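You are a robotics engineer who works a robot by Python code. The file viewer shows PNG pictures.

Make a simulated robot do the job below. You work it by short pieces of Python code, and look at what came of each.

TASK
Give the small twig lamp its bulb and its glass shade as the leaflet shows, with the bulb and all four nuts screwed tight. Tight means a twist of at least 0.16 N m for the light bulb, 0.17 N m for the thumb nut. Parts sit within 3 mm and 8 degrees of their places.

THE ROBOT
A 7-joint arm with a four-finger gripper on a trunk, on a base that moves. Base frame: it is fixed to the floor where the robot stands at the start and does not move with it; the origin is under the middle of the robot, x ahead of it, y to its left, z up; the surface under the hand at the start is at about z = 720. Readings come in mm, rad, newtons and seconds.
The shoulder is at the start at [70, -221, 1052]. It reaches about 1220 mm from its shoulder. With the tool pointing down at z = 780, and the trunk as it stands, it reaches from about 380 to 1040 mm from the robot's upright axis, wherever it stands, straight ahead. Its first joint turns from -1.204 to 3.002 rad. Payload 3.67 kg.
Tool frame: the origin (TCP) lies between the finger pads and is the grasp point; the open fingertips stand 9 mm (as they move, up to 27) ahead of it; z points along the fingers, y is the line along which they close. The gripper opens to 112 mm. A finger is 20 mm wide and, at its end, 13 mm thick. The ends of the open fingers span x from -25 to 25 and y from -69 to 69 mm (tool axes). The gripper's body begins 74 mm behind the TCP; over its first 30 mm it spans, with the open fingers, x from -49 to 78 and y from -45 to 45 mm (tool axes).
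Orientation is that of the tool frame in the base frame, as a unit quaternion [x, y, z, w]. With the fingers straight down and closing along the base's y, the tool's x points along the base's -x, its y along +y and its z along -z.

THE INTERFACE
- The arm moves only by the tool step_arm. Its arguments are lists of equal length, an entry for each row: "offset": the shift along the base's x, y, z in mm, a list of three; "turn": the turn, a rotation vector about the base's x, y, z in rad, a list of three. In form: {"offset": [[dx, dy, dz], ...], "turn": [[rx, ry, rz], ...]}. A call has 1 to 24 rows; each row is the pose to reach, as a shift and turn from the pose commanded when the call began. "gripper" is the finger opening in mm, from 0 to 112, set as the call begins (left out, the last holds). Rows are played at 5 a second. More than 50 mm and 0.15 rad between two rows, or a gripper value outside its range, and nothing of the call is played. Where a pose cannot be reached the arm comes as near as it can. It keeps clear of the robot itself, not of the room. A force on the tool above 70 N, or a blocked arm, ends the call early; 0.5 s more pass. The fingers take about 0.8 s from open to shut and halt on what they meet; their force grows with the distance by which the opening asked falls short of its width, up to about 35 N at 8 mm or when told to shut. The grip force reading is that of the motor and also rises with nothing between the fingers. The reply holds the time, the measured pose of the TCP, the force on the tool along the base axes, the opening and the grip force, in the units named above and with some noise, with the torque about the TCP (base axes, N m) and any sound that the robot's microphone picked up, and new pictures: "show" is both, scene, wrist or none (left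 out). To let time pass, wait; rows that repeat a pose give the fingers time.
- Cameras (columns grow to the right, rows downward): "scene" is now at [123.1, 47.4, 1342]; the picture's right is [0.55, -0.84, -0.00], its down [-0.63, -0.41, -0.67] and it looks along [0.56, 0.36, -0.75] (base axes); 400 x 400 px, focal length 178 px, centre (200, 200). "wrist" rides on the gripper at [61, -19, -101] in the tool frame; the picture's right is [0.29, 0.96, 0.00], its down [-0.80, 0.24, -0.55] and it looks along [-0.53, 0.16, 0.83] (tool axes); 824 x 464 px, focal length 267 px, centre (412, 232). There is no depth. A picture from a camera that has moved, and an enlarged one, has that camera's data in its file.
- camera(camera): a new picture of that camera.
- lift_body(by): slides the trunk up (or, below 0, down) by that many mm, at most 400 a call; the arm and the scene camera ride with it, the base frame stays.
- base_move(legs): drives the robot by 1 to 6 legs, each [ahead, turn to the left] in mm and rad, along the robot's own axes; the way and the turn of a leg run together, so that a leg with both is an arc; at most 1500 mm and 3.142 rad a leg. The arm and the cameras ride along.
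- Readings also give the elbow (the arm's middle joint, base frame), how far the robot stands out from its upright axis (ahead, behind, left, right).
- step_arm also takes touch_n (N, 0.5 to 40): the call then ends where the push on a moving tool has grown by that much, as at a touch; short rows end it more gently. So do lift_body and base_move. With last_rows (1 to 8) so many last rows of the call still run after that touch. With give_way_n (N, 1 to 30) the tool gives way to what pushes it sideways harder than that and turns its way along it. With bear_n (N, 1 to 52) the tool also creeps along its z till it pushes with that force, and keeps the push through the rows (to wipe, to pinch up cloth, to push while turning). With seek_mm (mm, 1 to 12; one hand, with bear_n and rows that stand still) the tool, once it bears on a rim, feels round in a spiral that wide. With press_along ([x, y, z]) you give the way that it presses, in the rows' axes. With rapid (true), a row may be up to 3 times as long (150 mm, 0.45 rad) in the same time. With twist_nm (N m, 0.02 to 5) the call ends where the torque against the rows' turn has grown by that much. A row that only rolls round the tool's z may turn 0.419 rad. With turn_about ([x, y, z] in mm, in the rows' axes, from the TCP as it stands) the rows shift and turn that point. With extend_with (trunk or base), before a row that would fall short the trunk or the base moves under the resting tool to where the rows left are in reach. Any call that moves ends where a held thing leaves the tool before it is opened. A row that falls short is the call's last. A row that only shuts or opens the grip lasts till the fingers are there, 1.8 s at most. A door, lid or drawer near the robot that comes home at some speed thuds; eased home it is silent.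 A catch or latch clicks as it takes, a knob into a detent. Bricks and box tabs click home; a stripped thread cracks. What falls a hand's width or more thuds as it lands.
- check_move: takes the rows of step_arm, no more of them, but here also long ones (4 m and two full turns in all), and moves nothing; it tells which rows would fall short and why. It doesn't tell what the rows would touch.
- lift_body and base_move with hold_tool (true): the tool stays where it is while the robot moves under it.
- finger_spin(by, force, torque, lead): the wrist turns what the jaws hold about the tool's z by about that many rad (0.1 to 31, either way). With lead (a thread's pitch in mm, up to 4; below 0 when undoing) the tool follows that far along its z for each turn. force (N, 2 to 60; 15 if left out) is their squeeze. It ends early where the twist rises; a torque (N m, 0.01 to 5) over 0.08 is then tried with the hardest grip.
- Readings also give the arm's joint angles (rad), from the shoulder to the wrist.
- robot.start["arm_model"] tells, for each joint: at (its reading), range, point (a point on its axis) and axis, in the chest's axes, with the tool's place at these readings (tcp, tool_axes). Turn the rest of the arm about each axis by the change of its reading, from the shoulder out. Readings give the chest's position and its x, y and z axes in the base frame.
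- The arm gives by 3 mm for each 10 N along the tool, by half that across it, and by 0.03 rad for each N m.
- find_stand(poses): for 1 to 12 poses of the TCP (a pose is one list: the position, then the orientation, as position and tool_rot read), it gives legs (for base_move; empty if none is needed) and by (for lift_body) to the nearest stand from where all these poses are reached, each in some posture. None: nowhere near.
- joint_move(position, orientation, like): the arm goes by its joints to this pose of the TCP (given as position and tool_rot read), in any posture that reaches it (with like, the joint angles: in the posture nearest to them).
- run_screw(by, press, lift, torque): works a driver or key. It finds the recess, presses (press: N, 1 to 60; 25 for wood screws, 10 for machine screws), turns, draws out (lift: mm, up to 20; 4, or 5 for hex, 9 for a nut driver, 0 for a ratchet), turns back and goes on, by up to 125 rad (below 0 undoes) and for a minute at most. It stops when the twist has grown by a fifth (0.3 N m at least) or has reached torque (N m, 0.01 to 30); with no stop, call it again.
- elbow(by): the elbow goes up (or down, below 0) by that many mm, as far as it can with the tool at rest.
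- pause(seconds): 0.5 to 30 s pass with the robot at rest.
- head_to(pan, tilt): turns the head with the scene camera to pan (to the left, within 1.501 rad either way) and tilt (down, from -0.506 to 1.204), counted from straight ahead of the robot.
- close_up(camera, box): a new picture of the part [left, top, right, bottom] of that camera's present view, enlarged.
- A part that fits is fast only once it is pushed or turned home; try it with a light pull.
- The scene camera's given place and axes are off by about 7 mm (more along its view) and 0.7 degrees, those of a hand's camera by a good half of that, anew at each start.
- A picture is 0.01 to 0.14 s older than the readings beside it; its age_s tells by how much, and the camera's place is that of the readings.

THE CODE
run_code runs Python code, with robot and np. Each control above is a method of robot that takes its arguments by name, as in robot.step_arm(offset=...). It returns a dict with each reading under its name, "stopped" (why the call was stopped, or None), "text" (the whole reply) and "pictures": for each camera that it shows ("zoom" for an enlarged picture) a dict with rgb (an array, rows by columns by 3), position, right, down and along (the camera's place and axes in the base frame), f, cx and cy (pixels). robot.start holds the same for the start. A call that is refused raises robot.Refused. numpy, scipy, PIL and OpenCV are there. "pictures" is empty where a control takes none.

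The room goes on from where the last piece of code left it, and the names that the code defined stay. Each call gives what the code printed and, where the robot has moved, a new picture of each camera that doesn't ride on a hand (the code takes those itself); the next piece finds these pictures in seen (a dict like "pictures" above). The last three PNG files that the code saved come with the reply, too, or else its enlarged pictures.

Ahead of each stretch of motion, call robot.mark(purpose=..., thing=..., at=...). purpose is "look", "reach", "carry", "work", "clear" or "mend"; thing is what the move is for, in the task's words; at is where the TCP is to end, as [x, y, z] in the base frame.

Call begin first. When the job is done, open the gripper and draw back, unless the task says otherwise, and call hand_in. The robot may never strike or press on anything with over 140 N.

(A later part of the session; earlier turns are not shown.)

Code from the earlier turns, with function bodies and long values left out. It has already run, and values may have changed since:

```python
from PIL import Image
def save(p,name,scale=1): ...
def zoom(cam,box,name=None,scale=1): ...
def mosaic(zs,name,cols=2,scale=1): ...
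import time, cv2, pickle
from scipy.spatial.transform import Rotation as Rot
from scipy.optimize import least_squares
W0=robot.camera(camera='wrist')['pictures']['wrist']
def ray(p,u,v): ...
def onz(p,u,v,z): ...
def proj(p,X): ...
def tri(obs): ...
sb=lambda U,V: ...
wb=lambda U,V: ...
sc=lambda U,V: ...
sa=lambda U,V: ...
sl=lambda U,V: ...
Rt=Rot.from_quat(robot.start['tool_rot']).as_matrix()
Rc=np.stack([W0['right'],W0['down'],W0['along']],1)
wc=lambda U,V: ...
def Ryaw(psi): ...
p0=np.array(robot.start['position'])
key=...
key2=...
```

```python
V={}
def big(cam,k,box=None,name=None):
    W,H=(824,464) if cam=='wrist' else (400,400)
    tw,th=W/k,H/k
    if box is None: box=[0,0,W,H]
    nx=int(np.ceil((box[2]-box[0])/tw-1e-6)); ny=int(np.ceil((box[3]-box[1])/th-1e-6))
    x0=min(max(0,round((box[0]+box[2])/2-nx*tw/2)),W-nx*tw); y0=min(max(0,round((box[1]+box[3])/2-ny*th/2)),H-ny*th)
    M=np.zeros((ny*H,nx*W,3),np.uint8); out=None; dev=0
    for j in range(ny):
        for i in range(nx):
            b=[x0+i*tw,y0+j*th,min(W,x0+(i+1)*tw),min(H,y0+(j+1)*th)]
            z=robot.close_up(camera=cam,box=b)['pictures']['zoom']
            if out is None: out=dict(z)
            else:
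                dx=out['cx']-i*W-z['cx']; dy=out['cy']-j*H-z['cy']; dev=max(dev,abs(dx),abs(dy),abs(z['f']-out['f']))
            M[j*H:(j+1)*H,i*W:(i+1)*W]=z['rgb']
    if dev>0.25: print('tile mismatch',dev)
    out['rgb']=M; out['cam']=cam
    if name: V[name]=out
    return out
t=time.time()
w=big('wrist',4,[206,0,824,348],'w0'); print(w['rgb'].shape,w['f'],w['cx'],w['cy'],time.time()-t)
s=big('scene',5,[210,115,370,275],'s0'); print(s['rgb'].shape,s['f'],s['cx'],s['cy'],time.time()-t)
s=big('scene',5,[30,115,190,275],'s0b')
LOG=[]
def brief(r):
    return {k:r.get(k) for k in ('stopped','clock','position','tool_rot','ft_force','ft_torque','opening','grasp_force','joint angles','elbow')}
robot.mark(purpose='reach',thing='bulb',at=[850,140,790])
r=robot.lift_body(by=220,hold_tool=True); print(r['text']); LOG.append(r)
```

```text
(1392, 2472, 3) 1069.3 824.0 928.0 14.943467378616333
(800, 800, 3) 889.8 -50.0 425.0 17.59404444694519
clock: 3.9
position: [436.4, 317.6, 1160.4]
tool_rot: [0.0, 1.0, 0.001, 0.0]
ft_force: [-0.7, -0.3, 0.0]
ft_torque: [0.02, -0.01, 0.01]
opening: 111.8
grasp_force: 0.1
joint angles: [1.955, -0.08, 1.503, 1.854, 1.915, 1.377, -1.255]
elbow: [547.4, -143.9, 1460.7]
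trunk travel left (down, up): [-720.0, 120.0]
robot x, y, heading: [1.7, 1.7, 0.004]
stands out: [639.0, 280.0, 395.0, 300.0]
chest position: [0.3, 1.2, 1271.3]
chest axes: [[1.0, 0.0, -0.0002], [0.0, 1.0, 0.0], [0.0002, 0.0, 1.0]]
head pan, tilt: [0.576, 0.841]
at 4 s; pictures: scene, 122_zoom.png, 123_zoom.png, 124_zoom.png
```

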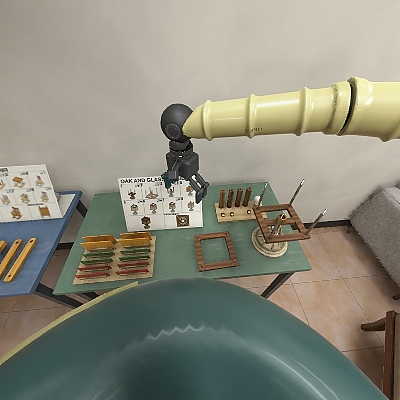

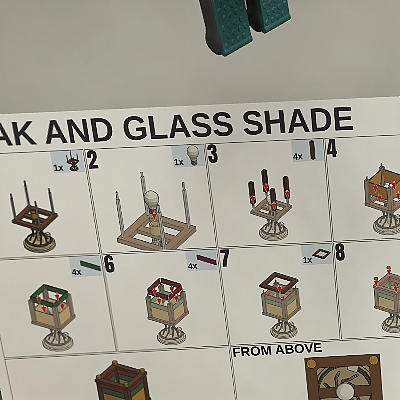

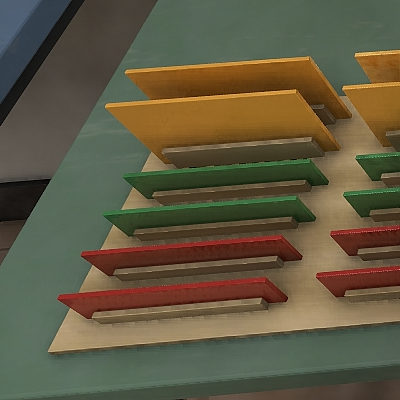

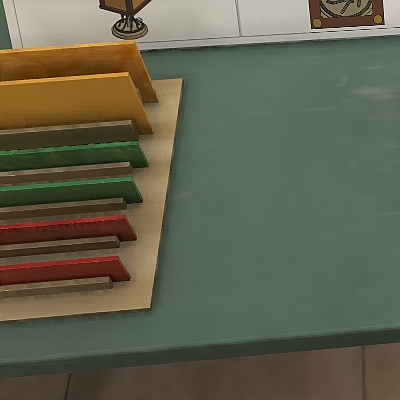

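```python
s=big('scene',6,[210,175,343,275],'s1')
r=robot.base_move(legs=[[0,0.68]],hold_tool=True); print(r['text']); LOG.append(r)
robot.mark(purpose='look',thing='lamp',at=r['position'])
r=robot.head_to(pan=-0.35,tilt=0.9); print(r['text']); LOG.append(r)
w=robot.camera(camera='wrist')['pictures']['wrist']; save(w,'a.png'); print({k:v for k,v in w.items() if k!='rgb'})
```

```text
tile mismatch 1.599999999999909
clock: 10.0
position: [438.4, 313.0, 1160.9]
tool_rot: [0.003, 1.0, 0.001, 0.0]
ft_force: [0.0, -0.2, -0.4]
ft_torque: [-0.03, 0.01, 0.01]
opening: 111.8
grasp_force: 0.1
joint angles: [2.03, 0.627, 1.323, 2.206, 1.885, 1.382, -0.958]
elbow: [678.9, -97.0, 1460.8]
trunk travel left (down, up): [-721.0, 119.0]
robot x, y, heading: [4.0, -1.6, 0.673]
stands out: [604.0, 280.0, 300.0, 583.0]
chest position: [0.7, 0.6, 1273.7]
chest axes: [[0.7834, 0.6215, -0.0001], [-0.6215, 0.7834, 0.0005], [0.0004, -0.0003, 1.0]]
head pan, tilt: [0.576, 0.841]
clock: 11.6
position: [438.3, 313.1, 1160.9]
tool_rot: [0.003, 1.0, 0.0, 0.001]
ft_force: [0.5, -0.6, -0.8]
ft_torque: [0.01, 0.0, 0.01]
opening: 111.8
grasp_force: 0.1
joint angles: [2.03, 0.625, 1.323, 2.206, 1.885, 1.382, -0.958]
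elbow: [675.6, -95.6, 1461.0]
trunk travel left (down, up): [-721.0, 119.0]
robot x, y, heading: [4.0, -1.6, 0.673]
stands out: [604.0, 280.0, 300.0, 582.0]
chest position: [0.6, 0.8, 1273.7]
chest axes: [[0.7836, 0.6213, -0.0002], [-0.6213, 0.7836, 0.0004], [0.0004, -0.0002, 1.0]]
head pan, tilt: [-0.351, 0.899]
{'position': array([ 375.5,  294.8, 1260.5]), 'right': array([-0.3,  1. ,  0. ]), 'down': array([0.8, 0.2, 0.6]), 'along': array([ 0.5,  0.2, -0.8]), 'f': 267.3, 'cx': 412.0, 'cy': 232.0, 'age_s': 0.022}
at 12 s; pictures: scene, a.png
```

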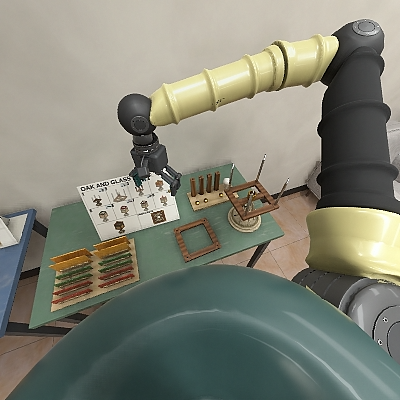

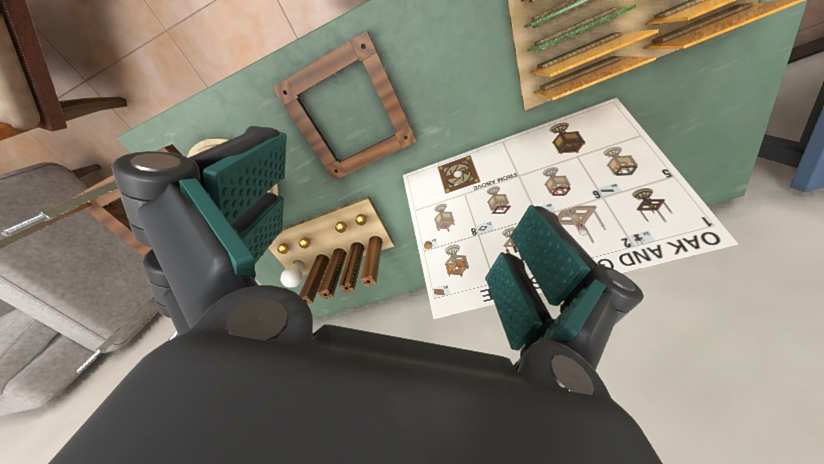

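```python
np.set_printoptions(precision=2,suppress=True,linewidth=170)
PAIRS=[]
def Rcam(p):
    R=np.stack([p['right'],p['down'],p['along']],1); u,_,vt=np.linalg.svd(R); return u@vt
def addpair(r,w):
    Rt=Rot.from_quat(r['tool_rot']).as_matrix()
    PAIRS.append((Rt.T@Rcam(w),Rt.T@(np.array(w['position'])-np.array(r['position'])),np.array(r['position']),Rt,np.array(w['position']),Rcam(w)))
def mount():
    R=Rot.from_matrix([p[0] for p in PAIRS]).mean().as_matrix()
    t=np.mean([R@p[5].T@(p[4]-p[2]) for p in PAIRS],0)
    return R,t
addpair(robot.start,W0); addpair(LOG[-1],w)
MR,MT=mount()
def toolpose(w):
    R=Rcam(w)@MR.T; return np.array(w['position'])-R@MT,R
def yawof(R): return np.degrees(np.arctan2(R[1,0],R[0,0]))
def tiltof(R): return np.degrees(R[:2,2])
ST={'psi':180.0}
def sense(r=None,free=True):
    w=robot.camera(camera='wrist')['pictures']['wrist']; w['cam']='wrist'
    if r is not None and free: addpair(r,w)
    p,R=toolpose(w); y=yawof(R); y+=360*round((ST['psi']-y)/360)
    ST.update(p=p,R=R,psi=y,w=w)
    if r is not None: ST['r']=r
    return w
def report(r):
    print('t %.1f'%r['clock'],'stop:',r['stopped'],'| p',ST['p'],'psi %.2f'%ST['psi'],'tilt',tiltof(ST['R']),'| F',r['ft_force'],'T',r['ft_torque'],'open',r['opening'],'gf',r['grasp_force'])
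    ex=[l for l in r['text'].split('\n') if l.split(':')[0] not in ('clock','position','tool_rot','ft_force','ft_torque','opening','grasp_force','joint angles','elbow','trunk travel left (down, up)','robot x, y, heading','stands out','chest position','chest axes','head pan, tilt')]
    print('    q',r['joint angles'],'elbow',r['elbow'],ex if ex else '')
def path_rows(pts,psis,vmax=45,wmax=0.135,rnd=40,tiltfix=True,Rend=None,nmin=2,hold=0):
    # polyline with rounded corners, eased at both ends; yaw is spread over the path
    P=[ST['p'].copy()]+[np.array(p,float) for p in pts]; Y=[ST['psi']]+list(psis)
    Q=[np.r_[p,np.radians(y)] for p,y in zip(P,Y)]
    D=[Q[0]]
    for i in range(1,len(Q)-1):
        a,b,c=Q[i-1],Q[i],Q[i+1]
        la,lc=np.linalg.norm((b-a)[:3]),np.linalg.norm((c-b)[:3])
        rr=rnd[i-1] if hasattr(rnd,'__len__') else rnd
        s=b+(a-b)*min(0.5,rr/max(la,1e-6)); e=b+(c-b)*min(0.5,rr/max(lc,1e-6))
        for t in np.linspace(0,1,12): D.append((1-t)**2*s+2*t*(1-t)*b+t*t*e)
    D.append(Q[-1]); D=np.array(D)
    seg=np.maximum(np.linalg.norm(np.diff(D[:,:3],axis=0),axis=1)/vmax,np.abs(np.diff(D[:,3]))/wmax)+1e-9
    S=np.r_[0,np.cumsum(seg)]; L=S[-1]
    n=max(nmin,int(np.ceil(L+1.2)))
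    wts=np.ones(n)
    if n>=3: wts[0]=0.5; wts[-1]=0.35
    if n>=7: wts[-2]=0.8
    while L*wts.max()/wts.sum()>1.0: wts=np.insert(wts,len(wts)//2,1.0)
    s=np.cumsum(wts)/wts.sum()*L
    X=np.stack([np.interp(s,S,D[:,k]) for k in range(4)],1)
    Rgoal=Ryaw(psis[-1]) if Rend is None else Rend
    Ez=Rot.from_rotvec([0,0,np.radians(psis[-1]-ST['psi'])])
    corr=(Rot.from_matrix(Rgoal)*(Ez*Rot.from_matrix(ST['R'])).inv()).as_rotvec() if tiltfix else np.zeros(3)
    off=[];turn=[]
    for x,f in zip(X,s/L):
        dy=x[3]-np.radians(ST['psi'])
        rv=(Rot.from_rotvec(corr*f)*Rot.from_rotvec([0,0,dy])).as_rotvec()
        nn=np.linalg.norm(rv)
        if nn>1e-6:
            alt=rv*(1-2*np.pi/nn)
            if abs(alt[2]-dy)<abs(rv[2]-dy): rv=alt
        off.append([float(v) for v in x[:3]-ST['p']]); turn.append([float(v) for v in rv])
    for _ in range(hold): off.append(off[-1]); turn.append(turn[-1])
    return off,turn
def go(pts,psis=None,gripper=None,check=True,free=True,kw={},**o):
    if np.ndim(pts)==1: pts=[pts]
    if psis is None: psis=ST['psi']
    if np.ndim(psis)==0:
        P=np.array([ST['p']]+[np.array(p,float) for p in pts]); c=np.cumsum(np.linalg.norm(np.diff(P,axis=0),axis=1))+1e-9
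        psis=list(ST['psi']+(psis-ST['psi'])*c/c[-1])
    off,turn=path_rows(pts,psis,**o)
    if check and np.linalg.norm(off[-1])>60:
        idx=np.unique(np.linspace(0,len(off)-1,min(24,len(off))).round().astype(int))
        c=robot.check_move(offset=[off[i] for i in idx],turn=[turn[i] for i in idx])
        if 'every row is in reach' not in c['text']: raise RuntimeError(c['text'])
    k=dict(kw)
    if gripper is not None: k['gripper']=gripper
    if len(off)>24:
        m=len(off)//2; o1,t1=off[:m],turn[:m]
        r=robot.step_arm(offset=o1,turn=t1,**k); LOG.append(r)
        if r['stopped']: sense(r,False); report(r); return r
        R1=Rot.from_rotvec(t1[-1])
        off=[list(np.array(x)-o1[-1]) for x in off[m:]]; turn=[list((Rot.from_rotvec(x)*R1.inv()).as_rotvec()) for x in turn[m:]]
    r=robot.step_arm(offset=off,turn=turn,**k); LOG.append(r)
    ST['psi']=psis[-1]; sense(r,free); report(r); return r
sense(); print(ST['p'],ST['psi'],MT)
w=big('wrist',4,[206,0,824,348],'w1')
robot.mark(purpose='reach',thing='bulb',at=[850,140,790])
go([570,230,1160],160)
save(ST['w'],'a.png'); V['wA_']=ST['w']
```

```text
[ 438.3   313.12 1160.44] 179.59895904294467 [  62.43  -18.65 -100.23]
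t 13.3 stop: None | p [ 571.23  227.65 1161.47] psi 159.73 tilt [0.01 0.1 ] | F [0.1, -0.4, 0.4] T [0.0, -0.01, -0.03] open 111.8 gf 0.0
    q [2.07, 0.899, 1.227, 2.171, 1.852, 1.449, -0.915] elbow [679.9, -241.1, 1430.3] ["joints allow a turn about the tool's z of: [4.712, -2.094]"]
at 13 s; pictures: scene, a.png
```

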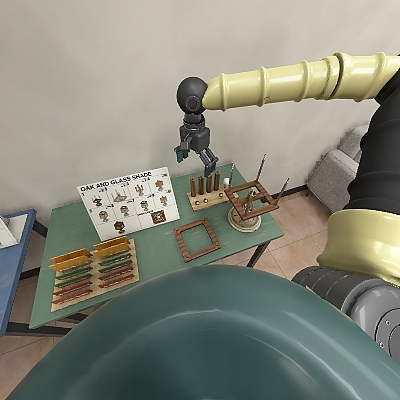

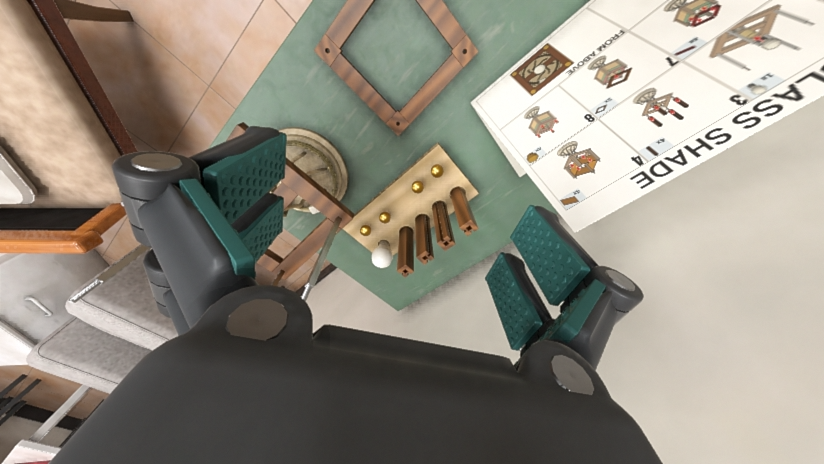

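```python
w=big('wrist',4,[206,0,824,348],'wA')
print(np.array(w['position'])-V['wA_']['position'])
go([715,130,1160],140)
save(ST['w'],'a.png')
```

```text
[0. 0. 0.]
t 15.7 stop: None | p [ 712.82  132.38 1158.91] psi 140.16 tilt [-0.15 -0.2 ] | F [0.5, 0.6, 0.4] T [0.0, 0.02, 0.04] open 111.8 gf 0.1
    q [2.107, 1.121, 1.145, 2.023, 1.803, 1.534, -0.927] elbow [651.9, -346.2, 1389.3] ["joints allow a turn about the tool's z of: [4.712, -2.094]"]
at 16 s; pictures: scene, a.png
```

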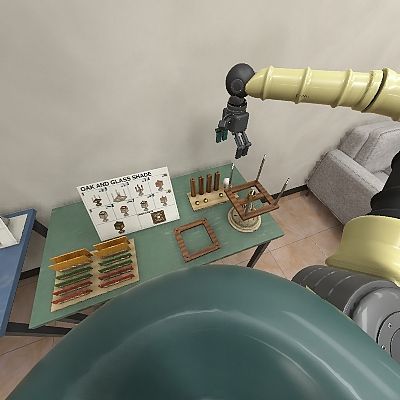

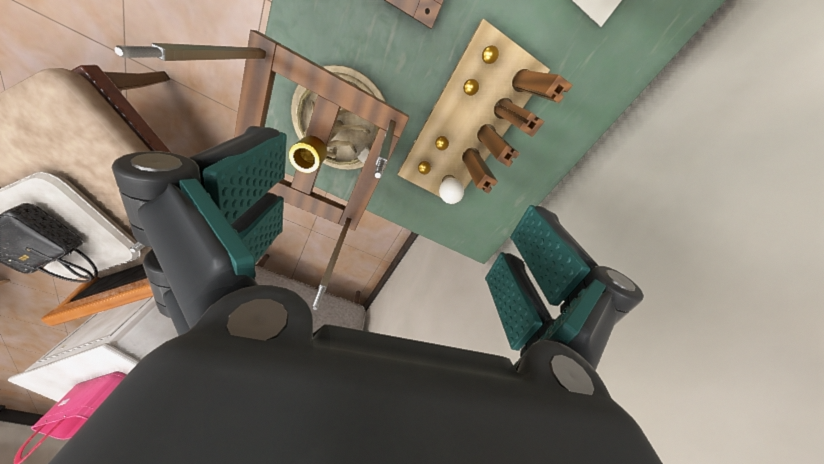

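```python
w=big('wrist',4,[0,0,618,348],'wB')
from PIL import ImageDraw
def crop(p,box,scale=1,name=None,marks=None,grid=0,gamma=1,lines=None):
    x0,y0,x1,y1=[int(round(b)) for b in box]
    im=Image.fromarray(p['rgb']).crop((x0,y0,x1,y1))
    if gamma!=1: im=im.point(lambda v:int(255*(v/255)**gamma))
    im=im.resize((int((x1-x0)*scale),int((y1-y0)*scale)),Image.BICUBIC)
    d=ImageDraw.Draw(im)
    if grid:
        for x in range(int(np.ceil(x0/grid))*grid,x1,grid):
            d.line([((x-x0)*scale,0),((x-x0)*scale,6)],fill=(0,255,255)); d.text(((x-x0)*scale+2,6),str(x),fill=(0,255,255))
        for y in range(int(np.ceil(y0/grid))*grid,y1,grid):
            d.line([(0,(y-y0)*scale),(6,(y-y0)*scale)],fill=(0,255,255)); d.text((7,(y-y0)*scale-5),str(y),fill=(0,255,255))
    if marks is not None:
        for m in marks:
            x,y=(m[0]-x0)*scale,(m[1]-y0)*scale
            for a,b in ((1,0),(-1,0),(0,1),(0,-1)): d.line([(x+3*a,y+3*b),(x+9*a,y+9*b)],fill=(0,255,255))
    if lines is not None:
        for L in lines:
            d.line([((q[0]-x0)*scale,(q[1]-y0)*scale) for q in L],fill=(0,255,255))
    if name: im.save(name)
    return im
crop(V['wB'],[900,50,1700,950],1.25,'a.png',grid=100)
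crop(V['wB'],[1550,0,2350,900],1.25,'b.png',grid=100)
crop(V['wA'],[400,0,1200,1150],1,'c.png',grid=100)
```

```text
at 16 s; pictures: a.png, b.png, c.png
```

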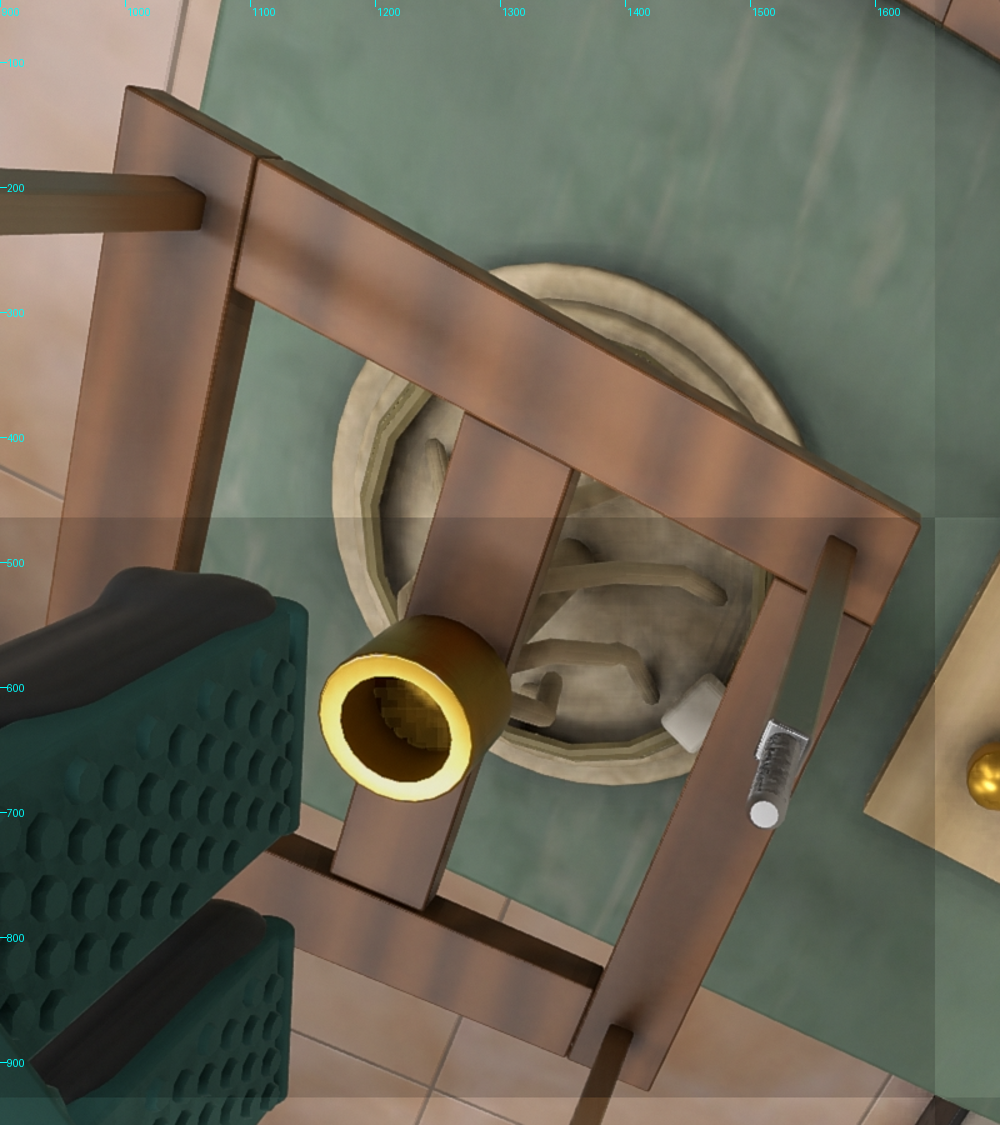

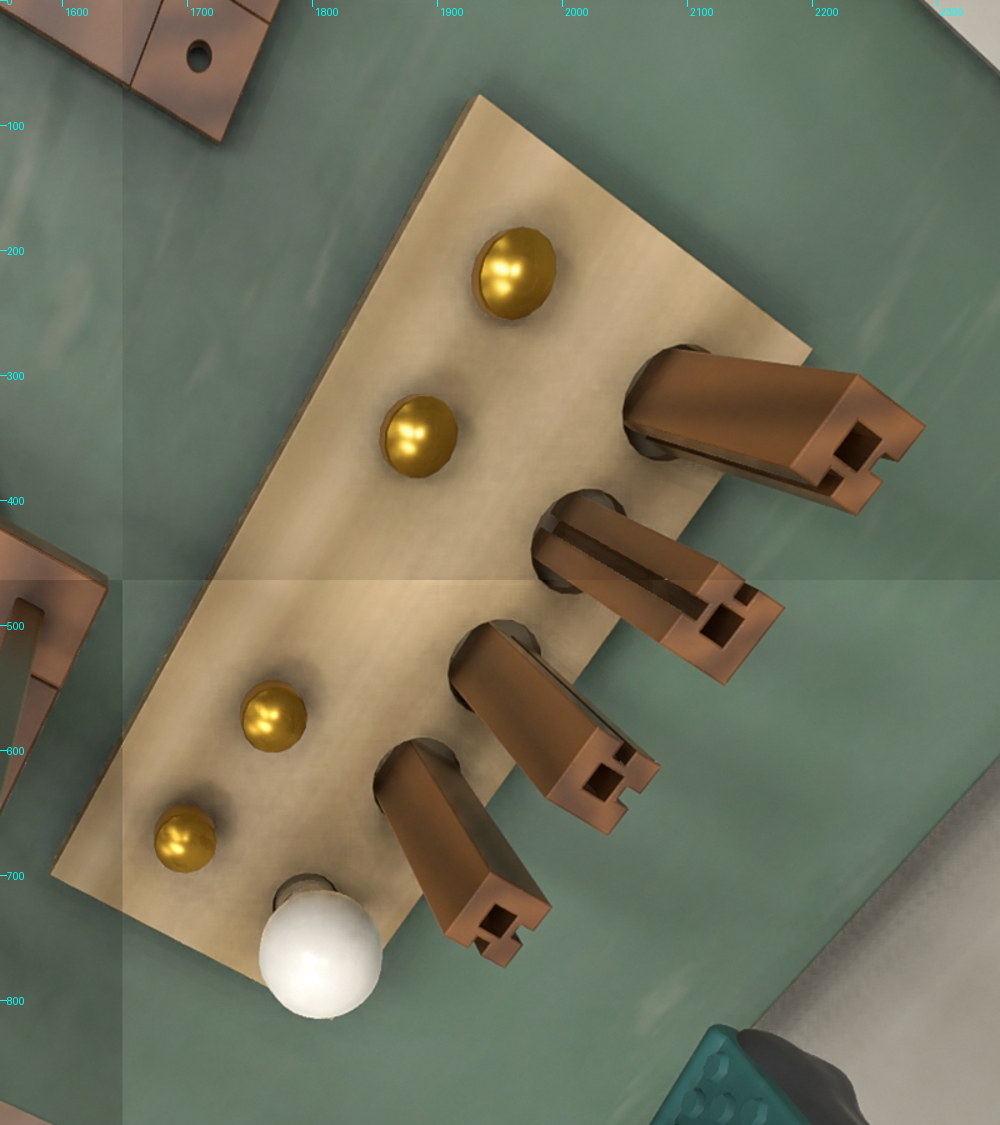

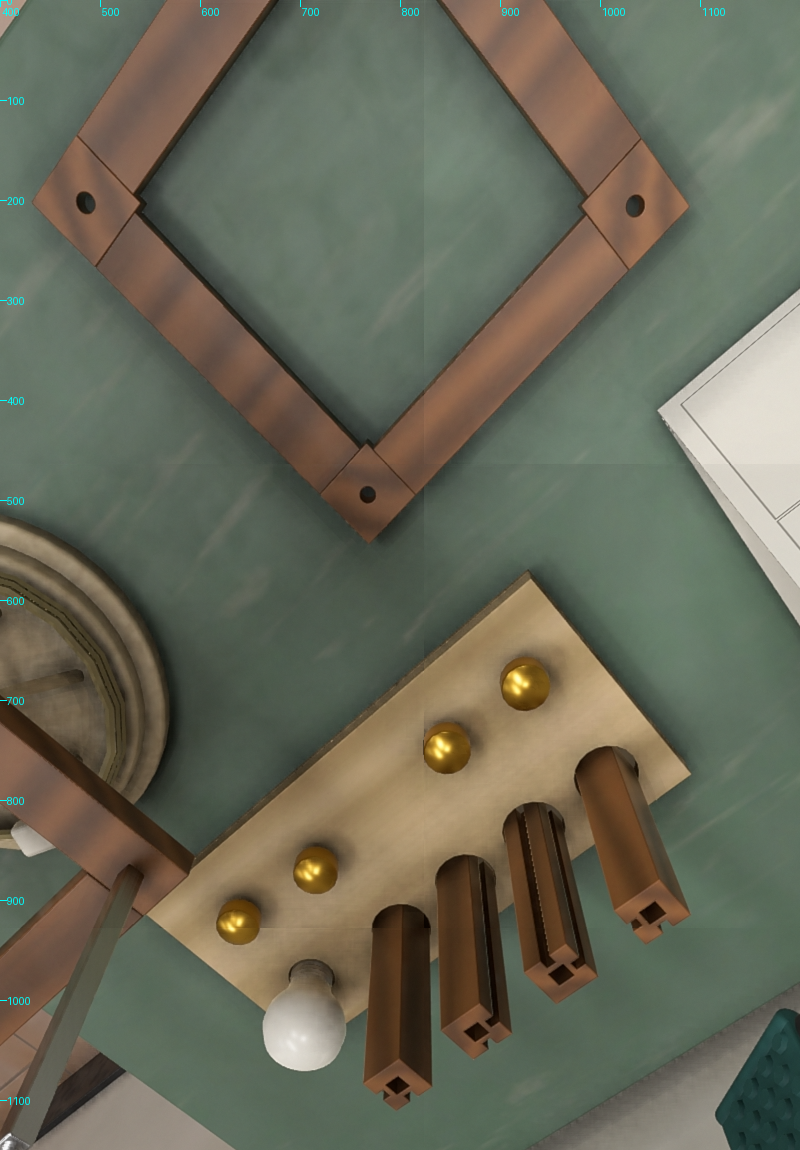

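```python
crop(V['w1'],[230,100,930,1250],1,'a.png',grid=100)
crop(V['wB'],[400,100,800,300],2.5,'b.png',grid=50)
crop(V['wB'],[1150,1050,1450,1300],3,'c.png',grid=50)
```

```text
at 16 s; pictures: a.png, b.png, c.png
```

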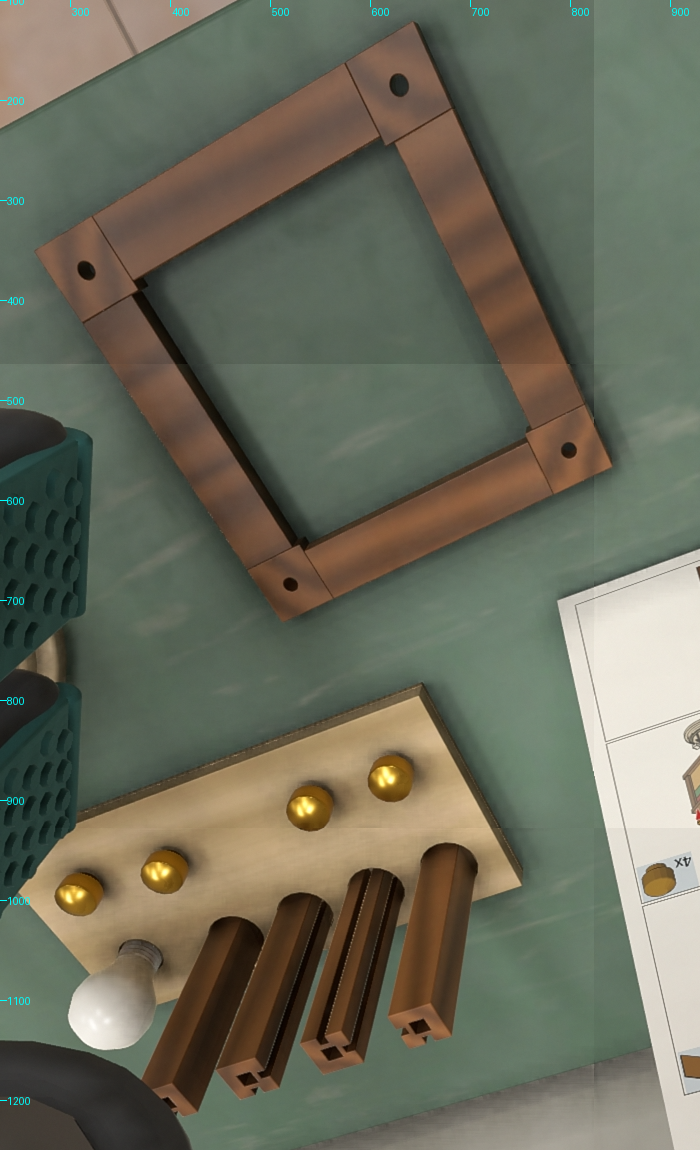

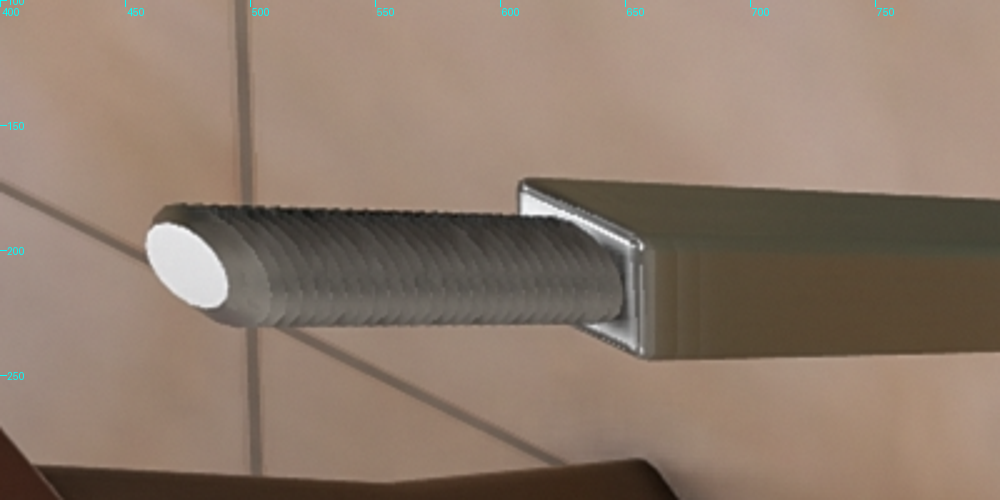

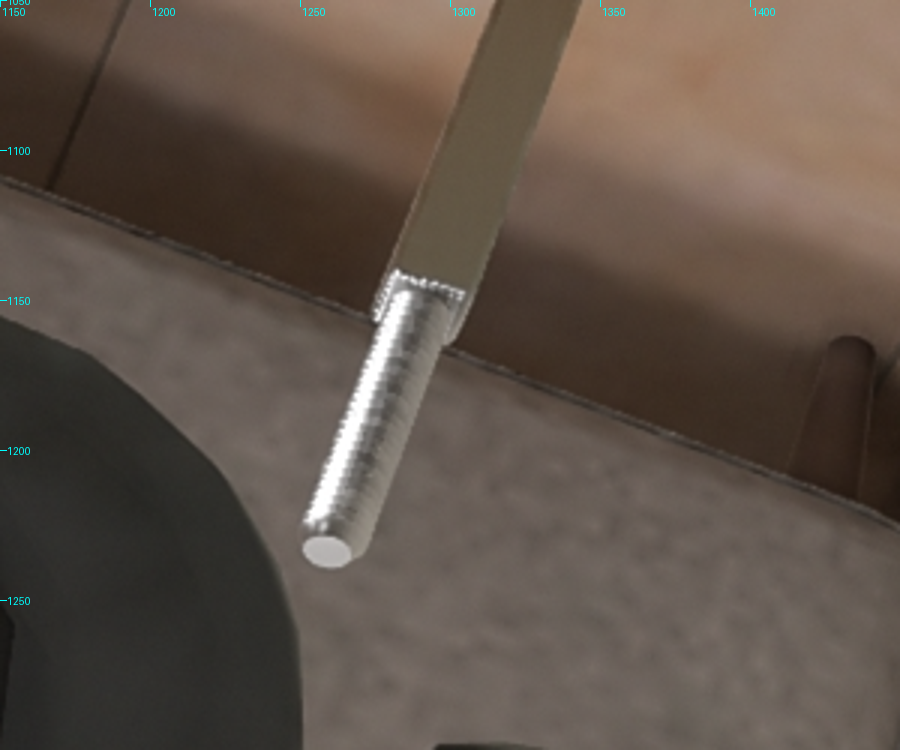

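```python
def blob(p,u,v,r=14,dark=True,frac=0.5):
    g=p['rgb'].astype(float); g=g[...,0] if dark else g.mean(2)
    x0,y0=int(u-r),int(v-r); a=g[y0:y0+2*r+1,x0:x0+2*r+1]
    a=cv2.resize(a,None,fx=4,fy=4,interpolation=cv2.INTER_CUBIC)
    if not dark: a=-a
    c=int((u-x0)*4),int((v-y0)*4)
    inner=np.median(a[c[1]-8:c[1]+8,c[0]-8:c[0]+8]); outer=np.median(np.r_[a[0],a[-1],a[:,0],a[:,-1]])
    m=(a<inner+frac*(outer-inner)).astype(np.uint8)
    n,lab=cv2.connectedComponents(m); l=lab[c[1],c[0]]
    ys,xs=np.nonzero(lab==l)
    return x0+(xs.mean()+0.5)/4,y0+(ys.mean()+0.5)/4
CAL=np.zeros(6)
def fix(p,cal=None):
    cal=CAL if cal is None else cal
    R0=Rcam(p); R=R0@Rot.from_rotvec(cal[:3]).as_matrix()
    q=dict(p); q['position']=np.array(p['position'])+R0@cal[3:6]; q['right'],q['down'],q['along']=R.T
    return q
OBS=[]
def add(view,off,sc,d,blobs=(),r=14):
    for n,(U,Vv) in d.items():
        u,v=off[0]+U/sc,off[1]+Vv/sc
        if n in blobs:
            u2,v2=blob(V[view],u,v,r); print(view,n,round(u2-u,1),round(v2-v,1),end='; '); u,v=u2,v2
        OBS.append((view,n,u,v))
B=('fh_nl','fh_nr','fh_fr','fh_fl')
add('w1',(230,100),1,dict(fh_nl=(399,85),fh_nr=(86,270),fh_fr=(290,584),fh_fl=(569,450),b_nl=(420,695),b_fl=(521,885),p1=(419,1026),p2=(331,1053),p3=(248,1079),lf=(557,601),bulb=(112,1010)),B,16)
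add('wA',(400,0),1,dict(fh_nr=(86,202),fh_fr=(368,494),fh_fl=(635,205),b_nl=(530,577),b_fl=(691,774),b_nr=(146,915),p1=(652,912),p2=(560,973),p3=(476,1031),p4=(397,1086),lf=(658,411),L_fl=(190,873),bulb=(304,1030)),B,16)
add('wB',(1550,0),1.25,dict(fh_fr=(199,56),b_nl=(480,95),b_fl=(812,349),b_nr=(52,873),p1=(858,446),p2=(722,627),p3=(603,782),p4=(497,921),bulb=(320,955),L_fl=(107,587)),B,18)
def ba(obs,prior=(0.007,4.0),sig=0.7):
    names=[n for n in dict.fromkeys(o[1] for o in obs) if sum(o[1]==n for o in obs)>=2]
    obs=[o for o in obs if o[1] in names]
    X0=np.array([tri([(fix(V[o[0]]),o[2],o[3]) for o in obs if o[1]==n])[0] for n in names])
    def res(x):
        F={v:fix(V[v],x[:6]) for v in set(o[0] for o in obs)}; X=x[6:].reshape(-1,3)
        r=[(proj(F[o[0]],X[names.index(o[1])])-o[2:4])/sig for o in obs]
        return np.r_[np.concatenate(r),x[:3]/prior[0],x[3:6]/prior[1]]
    s=least_squares(res,np.r_[CAL,X0.ravel()],loss='soft_l1',x_scale='jac')
    cov=np.linalg.inv(s.jac.T@s.jac); sd=np.sqrt(np.diag(cov))
    print('\ncal rot deg',np.degrees(s.x[:3]),'+-',np.degrees(sd[:3]),'t',s.x[3:6],'+-',sd[3:6])
    rr=s.fun[:-6].reshape(-1,2)*sig; print('rms px',rr.std())
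    for i,n in enumerate(names): print(n,s.x[6+3*i:9+3*i],'+-',sd[6+3*i:9+3*i],[ (o[0],np.round(rr[k],1).tolist()) for k,o in enumerate(obs) if o[1]==n])
    return s.x[:6],dict(zip(names,s.x[6:].reshape(-1,3)))
CAL,PT=ba(OBS)
```

```text
w1 fh_nl 0.1 0.4; w1 fh_nr 0.4 0.6; w1 fh_fr 0.6 0.4; w1 fh_fl -0.2 0.2; wA fh_nr -0.3 0.9; wA fh_fr -0.3 0.8; wA fh_fl 0.2 0.9; wB fh_fr 0.2 0.0; 
cal rot deg [ 0.01  0.02 -0.69] +- [0.2  0.31 0.33] t [12.25 -7.3  -2.03] +- [3.34 5.18 4.61]
rms px 0.5311010858167884
fh_nr [487.79 102.72 725.65] +- [2.57 1.78 6.39] [('w1', [0.2, 0.1]), ('wA', [-0.2, -0.0])]
fh_fr [607.17 210.46 726.91] +- [3.71 2.53 5.99] [('w1', [0.1, 0.7]), ('wA', [0.5, -0.4]), ('wB', [-0.7, 0.1])]
fh_fl [500.53 330.03 722.7 ] +- [4.16 3.05 6.28] [('w1', [0.2, 0.2]), ('wA', [-0.3, -0.1])]
b_nl [649.42 287.59 727.6 ] +- [4.38 2.96 5.95] [('w1', [-0.3, -0.1]), ('wA', [2.0, 0.2]), ('wB', [-0.4, -0.0])]
b_fl [758.11 373.81 729.68] +- [5.38 3.75 5.99] [('w1', [-0.4, -0.1]), ('wA', [-0.2, -0.8]), ('wB', [0.7, 0.3])]
p1 [756.63 329.32 867.3 ] +- [5.09 3.55 5.75] [('w1', [-0.4, 0.2]), ('wA', [0.7, -0.3]), ('wB', [-0.1, 0.1])]
p2 [788.08 290.13 867.57] +- [4.99 3.5  5.76] [('w1', [-0.1, -0.3]), ('wA', [1.1, 0.9]), ('wB', [-0.5, -0.2])]
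p3 [818.33 251.23 868.94] +- [4.85 3.53 5.82] [('w1', [-1.3, -0.5]), ('wA', [0.9, 0.1]), ('wB', [0.1, 0.1])]
lf [580.05 346.37 714.41] +- [4.71 3.2  6.35] [('w1', [0.3, 0.3]), ('wA', [-0.4, -0.2])]
bulb [880.2  154.78 785.59] +- [4.64 3.66 6.05] [('w1', [-0.8, 0.0]), ('wA', [0.3, -0.8]), ('wB', [0.3, 0.3])]
b_nr [825.06  64.87 744.24] +- [3.9  3.24 6.28] [('wA', [-1.3, -0.2]), ('wB', [1.1, 0.0])]
p4 [847.66 211.83 872.35] +- [4.77 3.59 5.96] [('wA', [-0.1, -0.0]), ('wB', [0.0, 0.0])]
L_fl [709.09 140.44 898.73] +- [3.76 2.68 5.76] [('wA', [0.5, 0.1]), ('wB', [-0.4, -0.0])]
at 16 s; pictures: none, as the robot has not moved
```

```python
for p in PAIRS: print(np.degrees(Rot.from_matrix(p[0]@MR.T).as_rotvec()),p[1])
for k in ('w0','w1','wA','wB'): print(k,V[k]['position'],V[k]['f'],V[k]['cx'],V[k]['cy'],toolpose(V[k])[0],tiltof(toolpose(V[k])[1]))
# level check in each single view: shapes on the table seen through each view
for v in ('w1','wA','wB'):
    P={o[1]:onz(V[v],o[2],o[3],{'f':730,'b':732,'p':870,'l':720,'L':900}[o[1][0]]) for o in OBS if o[0]==v and o[1]!='bulb'}
    print(v,{k:np.round(x[:2],1).tolist() for k,x in P.items()})
    for a,b in (('fh_nl','fh_nr'),('fh_nr','fh_fr'),('fh_fr','fh_fl'),('fh_fl','fh_nl'),('fh_nl','fh_fr'),('fh_nr','fh_fl'),('b_nl','b_fl'),('b_nl','b_nr'),('b_fl','b_nr'),('p1','p2'),('p2','p3'),('p3','p4')):
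        if a in P and b in P: print('   ',a,b,round(np.linalg.norm(P[a]-P[b]),2),round(np.degrees(np.arctan2(*(P[b]-P[a])[1::-1])),2))
```

```text
[ 0.06  0.03 -0.06] [  62.36  -18.62 -100.74]
[-0.06 -0.03  0.06] [ 62.49 -18.68 -99.73]
[-0.12 -0.08 -0.01] [  61.46  -20.33 -101.67]
[-0.01 -0.05  0.07] [  62.53  -19.01 -100.48]
w0 [ 373.   298.1 1260.8] 1069.3 824.0 928.0 [ 435.4   316.78 1160.56] [-0.03  0.06]
w1 [ 375.5  294.8 1260.5] 1069.3 824.0 928.0 [ 438.3   313.12 1160.44] [0.14 0.06]
wA [ 506.2  231.6 1261.7] 1069.3 824.0 928.0 [ 571.23  227.65 1161.47] [0.01 0.1 ]
wB [ 653.2  158.4 1259.2] 1069.3 1648.0 928.0 [ 712.82  132.38 1158.91] [-0.15 -0.2 ]
w1 {'fh_nl': [389.0, 216.6], 'fh_nr': [494.4, 96.3], 'fh_fr': [614.6, 201.8], 'fh_fl': [508.9, 321.9], 'b_nl': [657.3, 278.5], 'b_fl': [768.1, 363.6], 'p1': [765.5, 318.1], 'p2': [796.8, 278.6], 'p3': [827.9, 240.0], 'lf': [588.5, 337.3]}
    fh_nl fh_nr 160.02 -48.78
    fh_nr fh_fr 159.9 41.3
    fh_fr fh_fl 159.91 131.34
    fh_fl fh_nl 159.57 -138.74
    fh_nl fh_fr 226.06 -3.77
    fh_nr fh_fl 226.06 86.32
    b_nl b_fl 139.65 37.54
    p1 p2 50.4 -51.62
    p2 p3 49.59 -51.23
wA {'fh_nr': [493.1, 94.4], 'fh_fr': [613.5, 199.9], 'fh_fl': [508.1, 320.1], 'b_nl': [655.9, 275.6], 'b_fl': [767.1, 362.2], 'b_nr': [838.6, 48.2], 'p1': [764.4, 316.3], 'p2': [794.8, 276.5], 'p3': [826.1, 237.4], 'p4': [858.1, 197.7], 'lf': [587.5, 336.0], 'L_fl': [714.8, 127.6]}
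    fh_nr fh_fr 160.02 41.22
    fh_fr fh_fl 159.87 131.23
    fh_nr fh_fl 226.17 86.2
    b_nl b_fl 140.92 37.92
    b_nl b_nr 291.71 -51.22
    b_fl b_nr 322.06 -77.17
    p1 p2 50.05 -52.6
    p2 p3 50.11 -51.37
    p3 p4 50.96 -51.13
wB {'fh_fr': [610.9, 200.1], 'b_nl': [653.9, 276.4], 'b_fl': [763.5, 362.0], 'b_nr': [831.8, 48.5], 'p1': [761.3, 316.8], 'p2': [792.6, 277.3], 'p3': [822.9, 238.1], 'p4': [853.7, 198.5], 'L_fl': [711.8, 127.9]}
    b_nl b_fl 139.07 37.99
    b_nl b_nr 289.15 -52.02
    b_fl b_nr 320.88 -77.71
    p1 p2 50.36 -51.58
    p2 p3 49.57 -52.34
    p3 p4 50.17 -52.12
at 16 s; pictures: none, as the robot has not moved
```

```python
OBS=[o for o in OBS if not(o[0]=='wA' and o[1] in('b_nr','b_nl'))]
LEVEL=[('fh_nl','fh_nr','fh_fr','fh_fl'),('b_nl','b_fl','b_nr','b_fr'),('p1','p2','p3','p4')]
def ba(obs,prior=(0.005,3.0),sig=0.6,posesig=(0.0003,0.2),verbose=True):
    names=[n for n in dict.fromkeys(o[1] for o in obs) if sum(o[1]==n for o in obs)>=2]
    obs=[o for o in obs if o[1] in names]; views=list(dict.fromkeys(o[0] for o in obs)); nv=len(views)
    X0=np.array([tri([(fix(V[o[0]]),o[2],o[3]) for o in obs if o[1]==n])[0] for n in names])
    k0=6+6*nv
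    def res(x):
        F={v:fix(V[v],x[:6]+x[6+6*i:12+6*i]) for i,v in enumerate(views)}; X=x[k0:].reshape(-1,3)
        r=[(proj(F[o[0]],X[names.index(o[1])])-o[2:4])/sig for o in obs]
        ex=[]
        for g in LEVEL:
            zz=np.array([X[names.index(n),2] for n in g if n in names])
            if len(zz)>1: ex+=list((zz-zz.mean())/0.15)
        e=x[6:k0].reshape(-1,6)
        return np.r_[np.concatenate(r),ex,x[:3]/prior[0],x[3:6]/prior[1],(e[:,:3]/posesig[0]).ravel(),(e[:,3:]/posesig[1]).ravel()]
    s=least_squares(res,np.r_[CAL,np.zeros(6*nv),X0.ravel()],loss='soft_l1',x_scale='jac')
    cov=np.linalg.inv(s.jac.T@s.jac); sd=np.sqrt(np.diag(cov))
    print('cal rot deg',np.degrees(s.x[:3]),'+-',np.degrees(sd[:3]),'t',s.x[3:6],'+-',sd[3:6])
    rr=s.fun[:2*len(obs)].reshape(-1,2)*sig; print('rms px',rr.std())
    for i,v in enumerate(views): print(v,np.degrees(s.x[6+6*i:9+6*i]),s.x[9+6*i:12+6*i])
    if verbose:
        for i,n in enumerate(names): print(n,s.x[k0+3*i:k0+3+3*i],'+-',sd[k0+3*i:k0+3+3*i],[ (o[0],np.round(rr[k],1).tolist()) for k,o in enumerate(obs) if o[1]==n])
    return s.x[:6],dict(zip(names,s.x[k0:].reshape(-1,3)))
CAL=np.zeros(6)
CAL,PT=ba(OBS)
b=fix(V['wB'])
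zL=PT['L_fl'][2]
ca=lambda U,Vv:(b,900+U/1.25,50+Vv/1.25)
Lc=np.array([onz(*ca(*q),zL) for q in [(126,87),(920,524),(650,1091)]]); print(Lc,np.linalg.norm(np.diff(Lc,axis=0),axis=1))
ctr=(Lc[0]+Lc[2])/2; print('centre',ctr, np.degrees(np.arctan2(*(Lc[2]-Lc[1])[1::-1])),np.degrees(np.arctan2(*(Lc[1]-Lc[0])[1::-1])))
for zt in (1050,1055,1060,1065):
    T=np.array([onz(b,400+187/2.5,100+266/2.5,zt),onz(*ca(764,814),zt),onz(b,1150+327/3,1050+552/3,zt)]); print(zt,T[:,:2].ravel(),np.linalg.norm(np.diff(T,axis=0),axis=1),(T[0]+T[2])/2)
for zt in (925,930,935): print(onz(*ca(395,727),zt))
```

```text
cal rot deg [ 0.11 -0.07 -0.05] +- [0.15 0.2  0.23] t [ 1.74 -3.34 -1.48] +- [3.4  3.42 3.32]
rms px 0.4389850520283336
w1 [-0.01 -0.01  0.01] [-0.14  0.07 -0.03]
wA [ 0.02  0.02 -0.01] [ 0.49 -0.23 -0.02]
wB [-0.01 -0.   -0.  ] [-0.06  0.08  0.05]
fh_nr [488.49  97.62 734.81] +- [2.01 2.4  5.76] [('w1', [0.1, -0.3]), ('wA', [-0.0, 0.2])]
fh_fr [607.5  202.17 734.79] +- [3.09 3.32 5.76] [('w1', [0.1, 0.1]), ('wA', [0.1, 0.1]), ('wB', [-0.2, -0.0])]
fh_fl [503.11 321.01 734.79] +- [2.83 4.19 5.76] [('w1', [0.0, 0.4]), ('wA', [-0.1, -0.2])]
b_nl [650.05 277.82 736.74] +- [3.57 3.96 5.63] [('w1', [-0.5, 0.4]), ('wB', [0.1, -0.3])]
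b_fl [758.74 362.39 736.8 ] +- [4.62 4.85 5.63] [('w1', [0.5, -0.3]), ('wA', [-0.4, -0.5]), ('wB', [0.2, 0.5])]
p1 [756.47 317.44 873.78] +- [4.31 4.34 4.79] [('w1', [-0.1, 0.3]), ('wA', [0.4, 0.1]), ('wB', [-0.3, -0.1])]
p2 [787.24 278.39 873.78] +- [4.44 4.11 4.8 ] [('w1', [-0.1, 0.1]), ('wA', [0.8, 1.4]), ('wB', [-0.5, -0.4])]
p3 [817.37 239.78 873.8 ] +- [4.59 3.92 4.8 ] [('w1', [-0.8, -0.8]), ('wA', [0.8, 0.1]), ('wB', [0.1, 0.1])]
lf [581.47 336.43 725.53] +- [3.36 4.4  6.  ] [('w1', [0.4, 0.3]), ('wA', [-0.4, -0.2])]
bulb [877.98 143.91 790.34] +- [5.2  3.51 5.58] [('w1', [-0.6, -0.1]), ('wA', [0.0, -0.5]), ('wB', [0.5, 0.2])]
p4 [847.91 200.54 873.83] +- [4.77 3.74 4.8 ] [('wA', [0.4, -1.4]), ('wB', [-0.2, 0.6])]
L_fl [707.71 130.95 903.46] +- [3.52 2.91 4.76] [('wA', [-0.3, -0.1]), ('wB', [0.2, 0.0])]
[[561.65  10.23 903.46]
 [707.53 131.17 903.46]
 [828.35 -14.83 903.46]] [189.49 189.51]
centre [695.    -2.3  903.46] -50.392685268519436 39.659652214935875
1050 [573.59 -14.03 714.79 102.38 830.83 -38.92] [182.99 182.84] [ 702.21  -26.48 1050.  ]
1055 [575.44  -9.83 713.25 103.79 826.51 -34.12] [178.61 178.46] [ 700.97  -21.97 1055.  ]
1060 [577.28  -5.62 711.71 105.21 822.19 -29.32] [174.22 174.08] [ 699.74  -17.47 1060.  ]
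1065 [579.13  -1.41 710.17 106.62 817.86 -24.52] [169.83 169.69] [ 698.5   -12.96 1065.  ]
[696.05  -8.52 925.  ]
[695.37  -5.97 930.  ]
[694.68  -3.42 935.  ]
at 16 s; pictures: none, as the robot has not moved
```

```python
zoom('scene',[195,90,275,170],'a.png',2.2)
s=big('scene',6,[180,150,313,283],'s2')
crop(s,[150,0,750,600],1.6,'b.png',grid=50)
```

```text
tile mismatch 1.599999999999909
at 16 s; pictures: a.png, b.png
```

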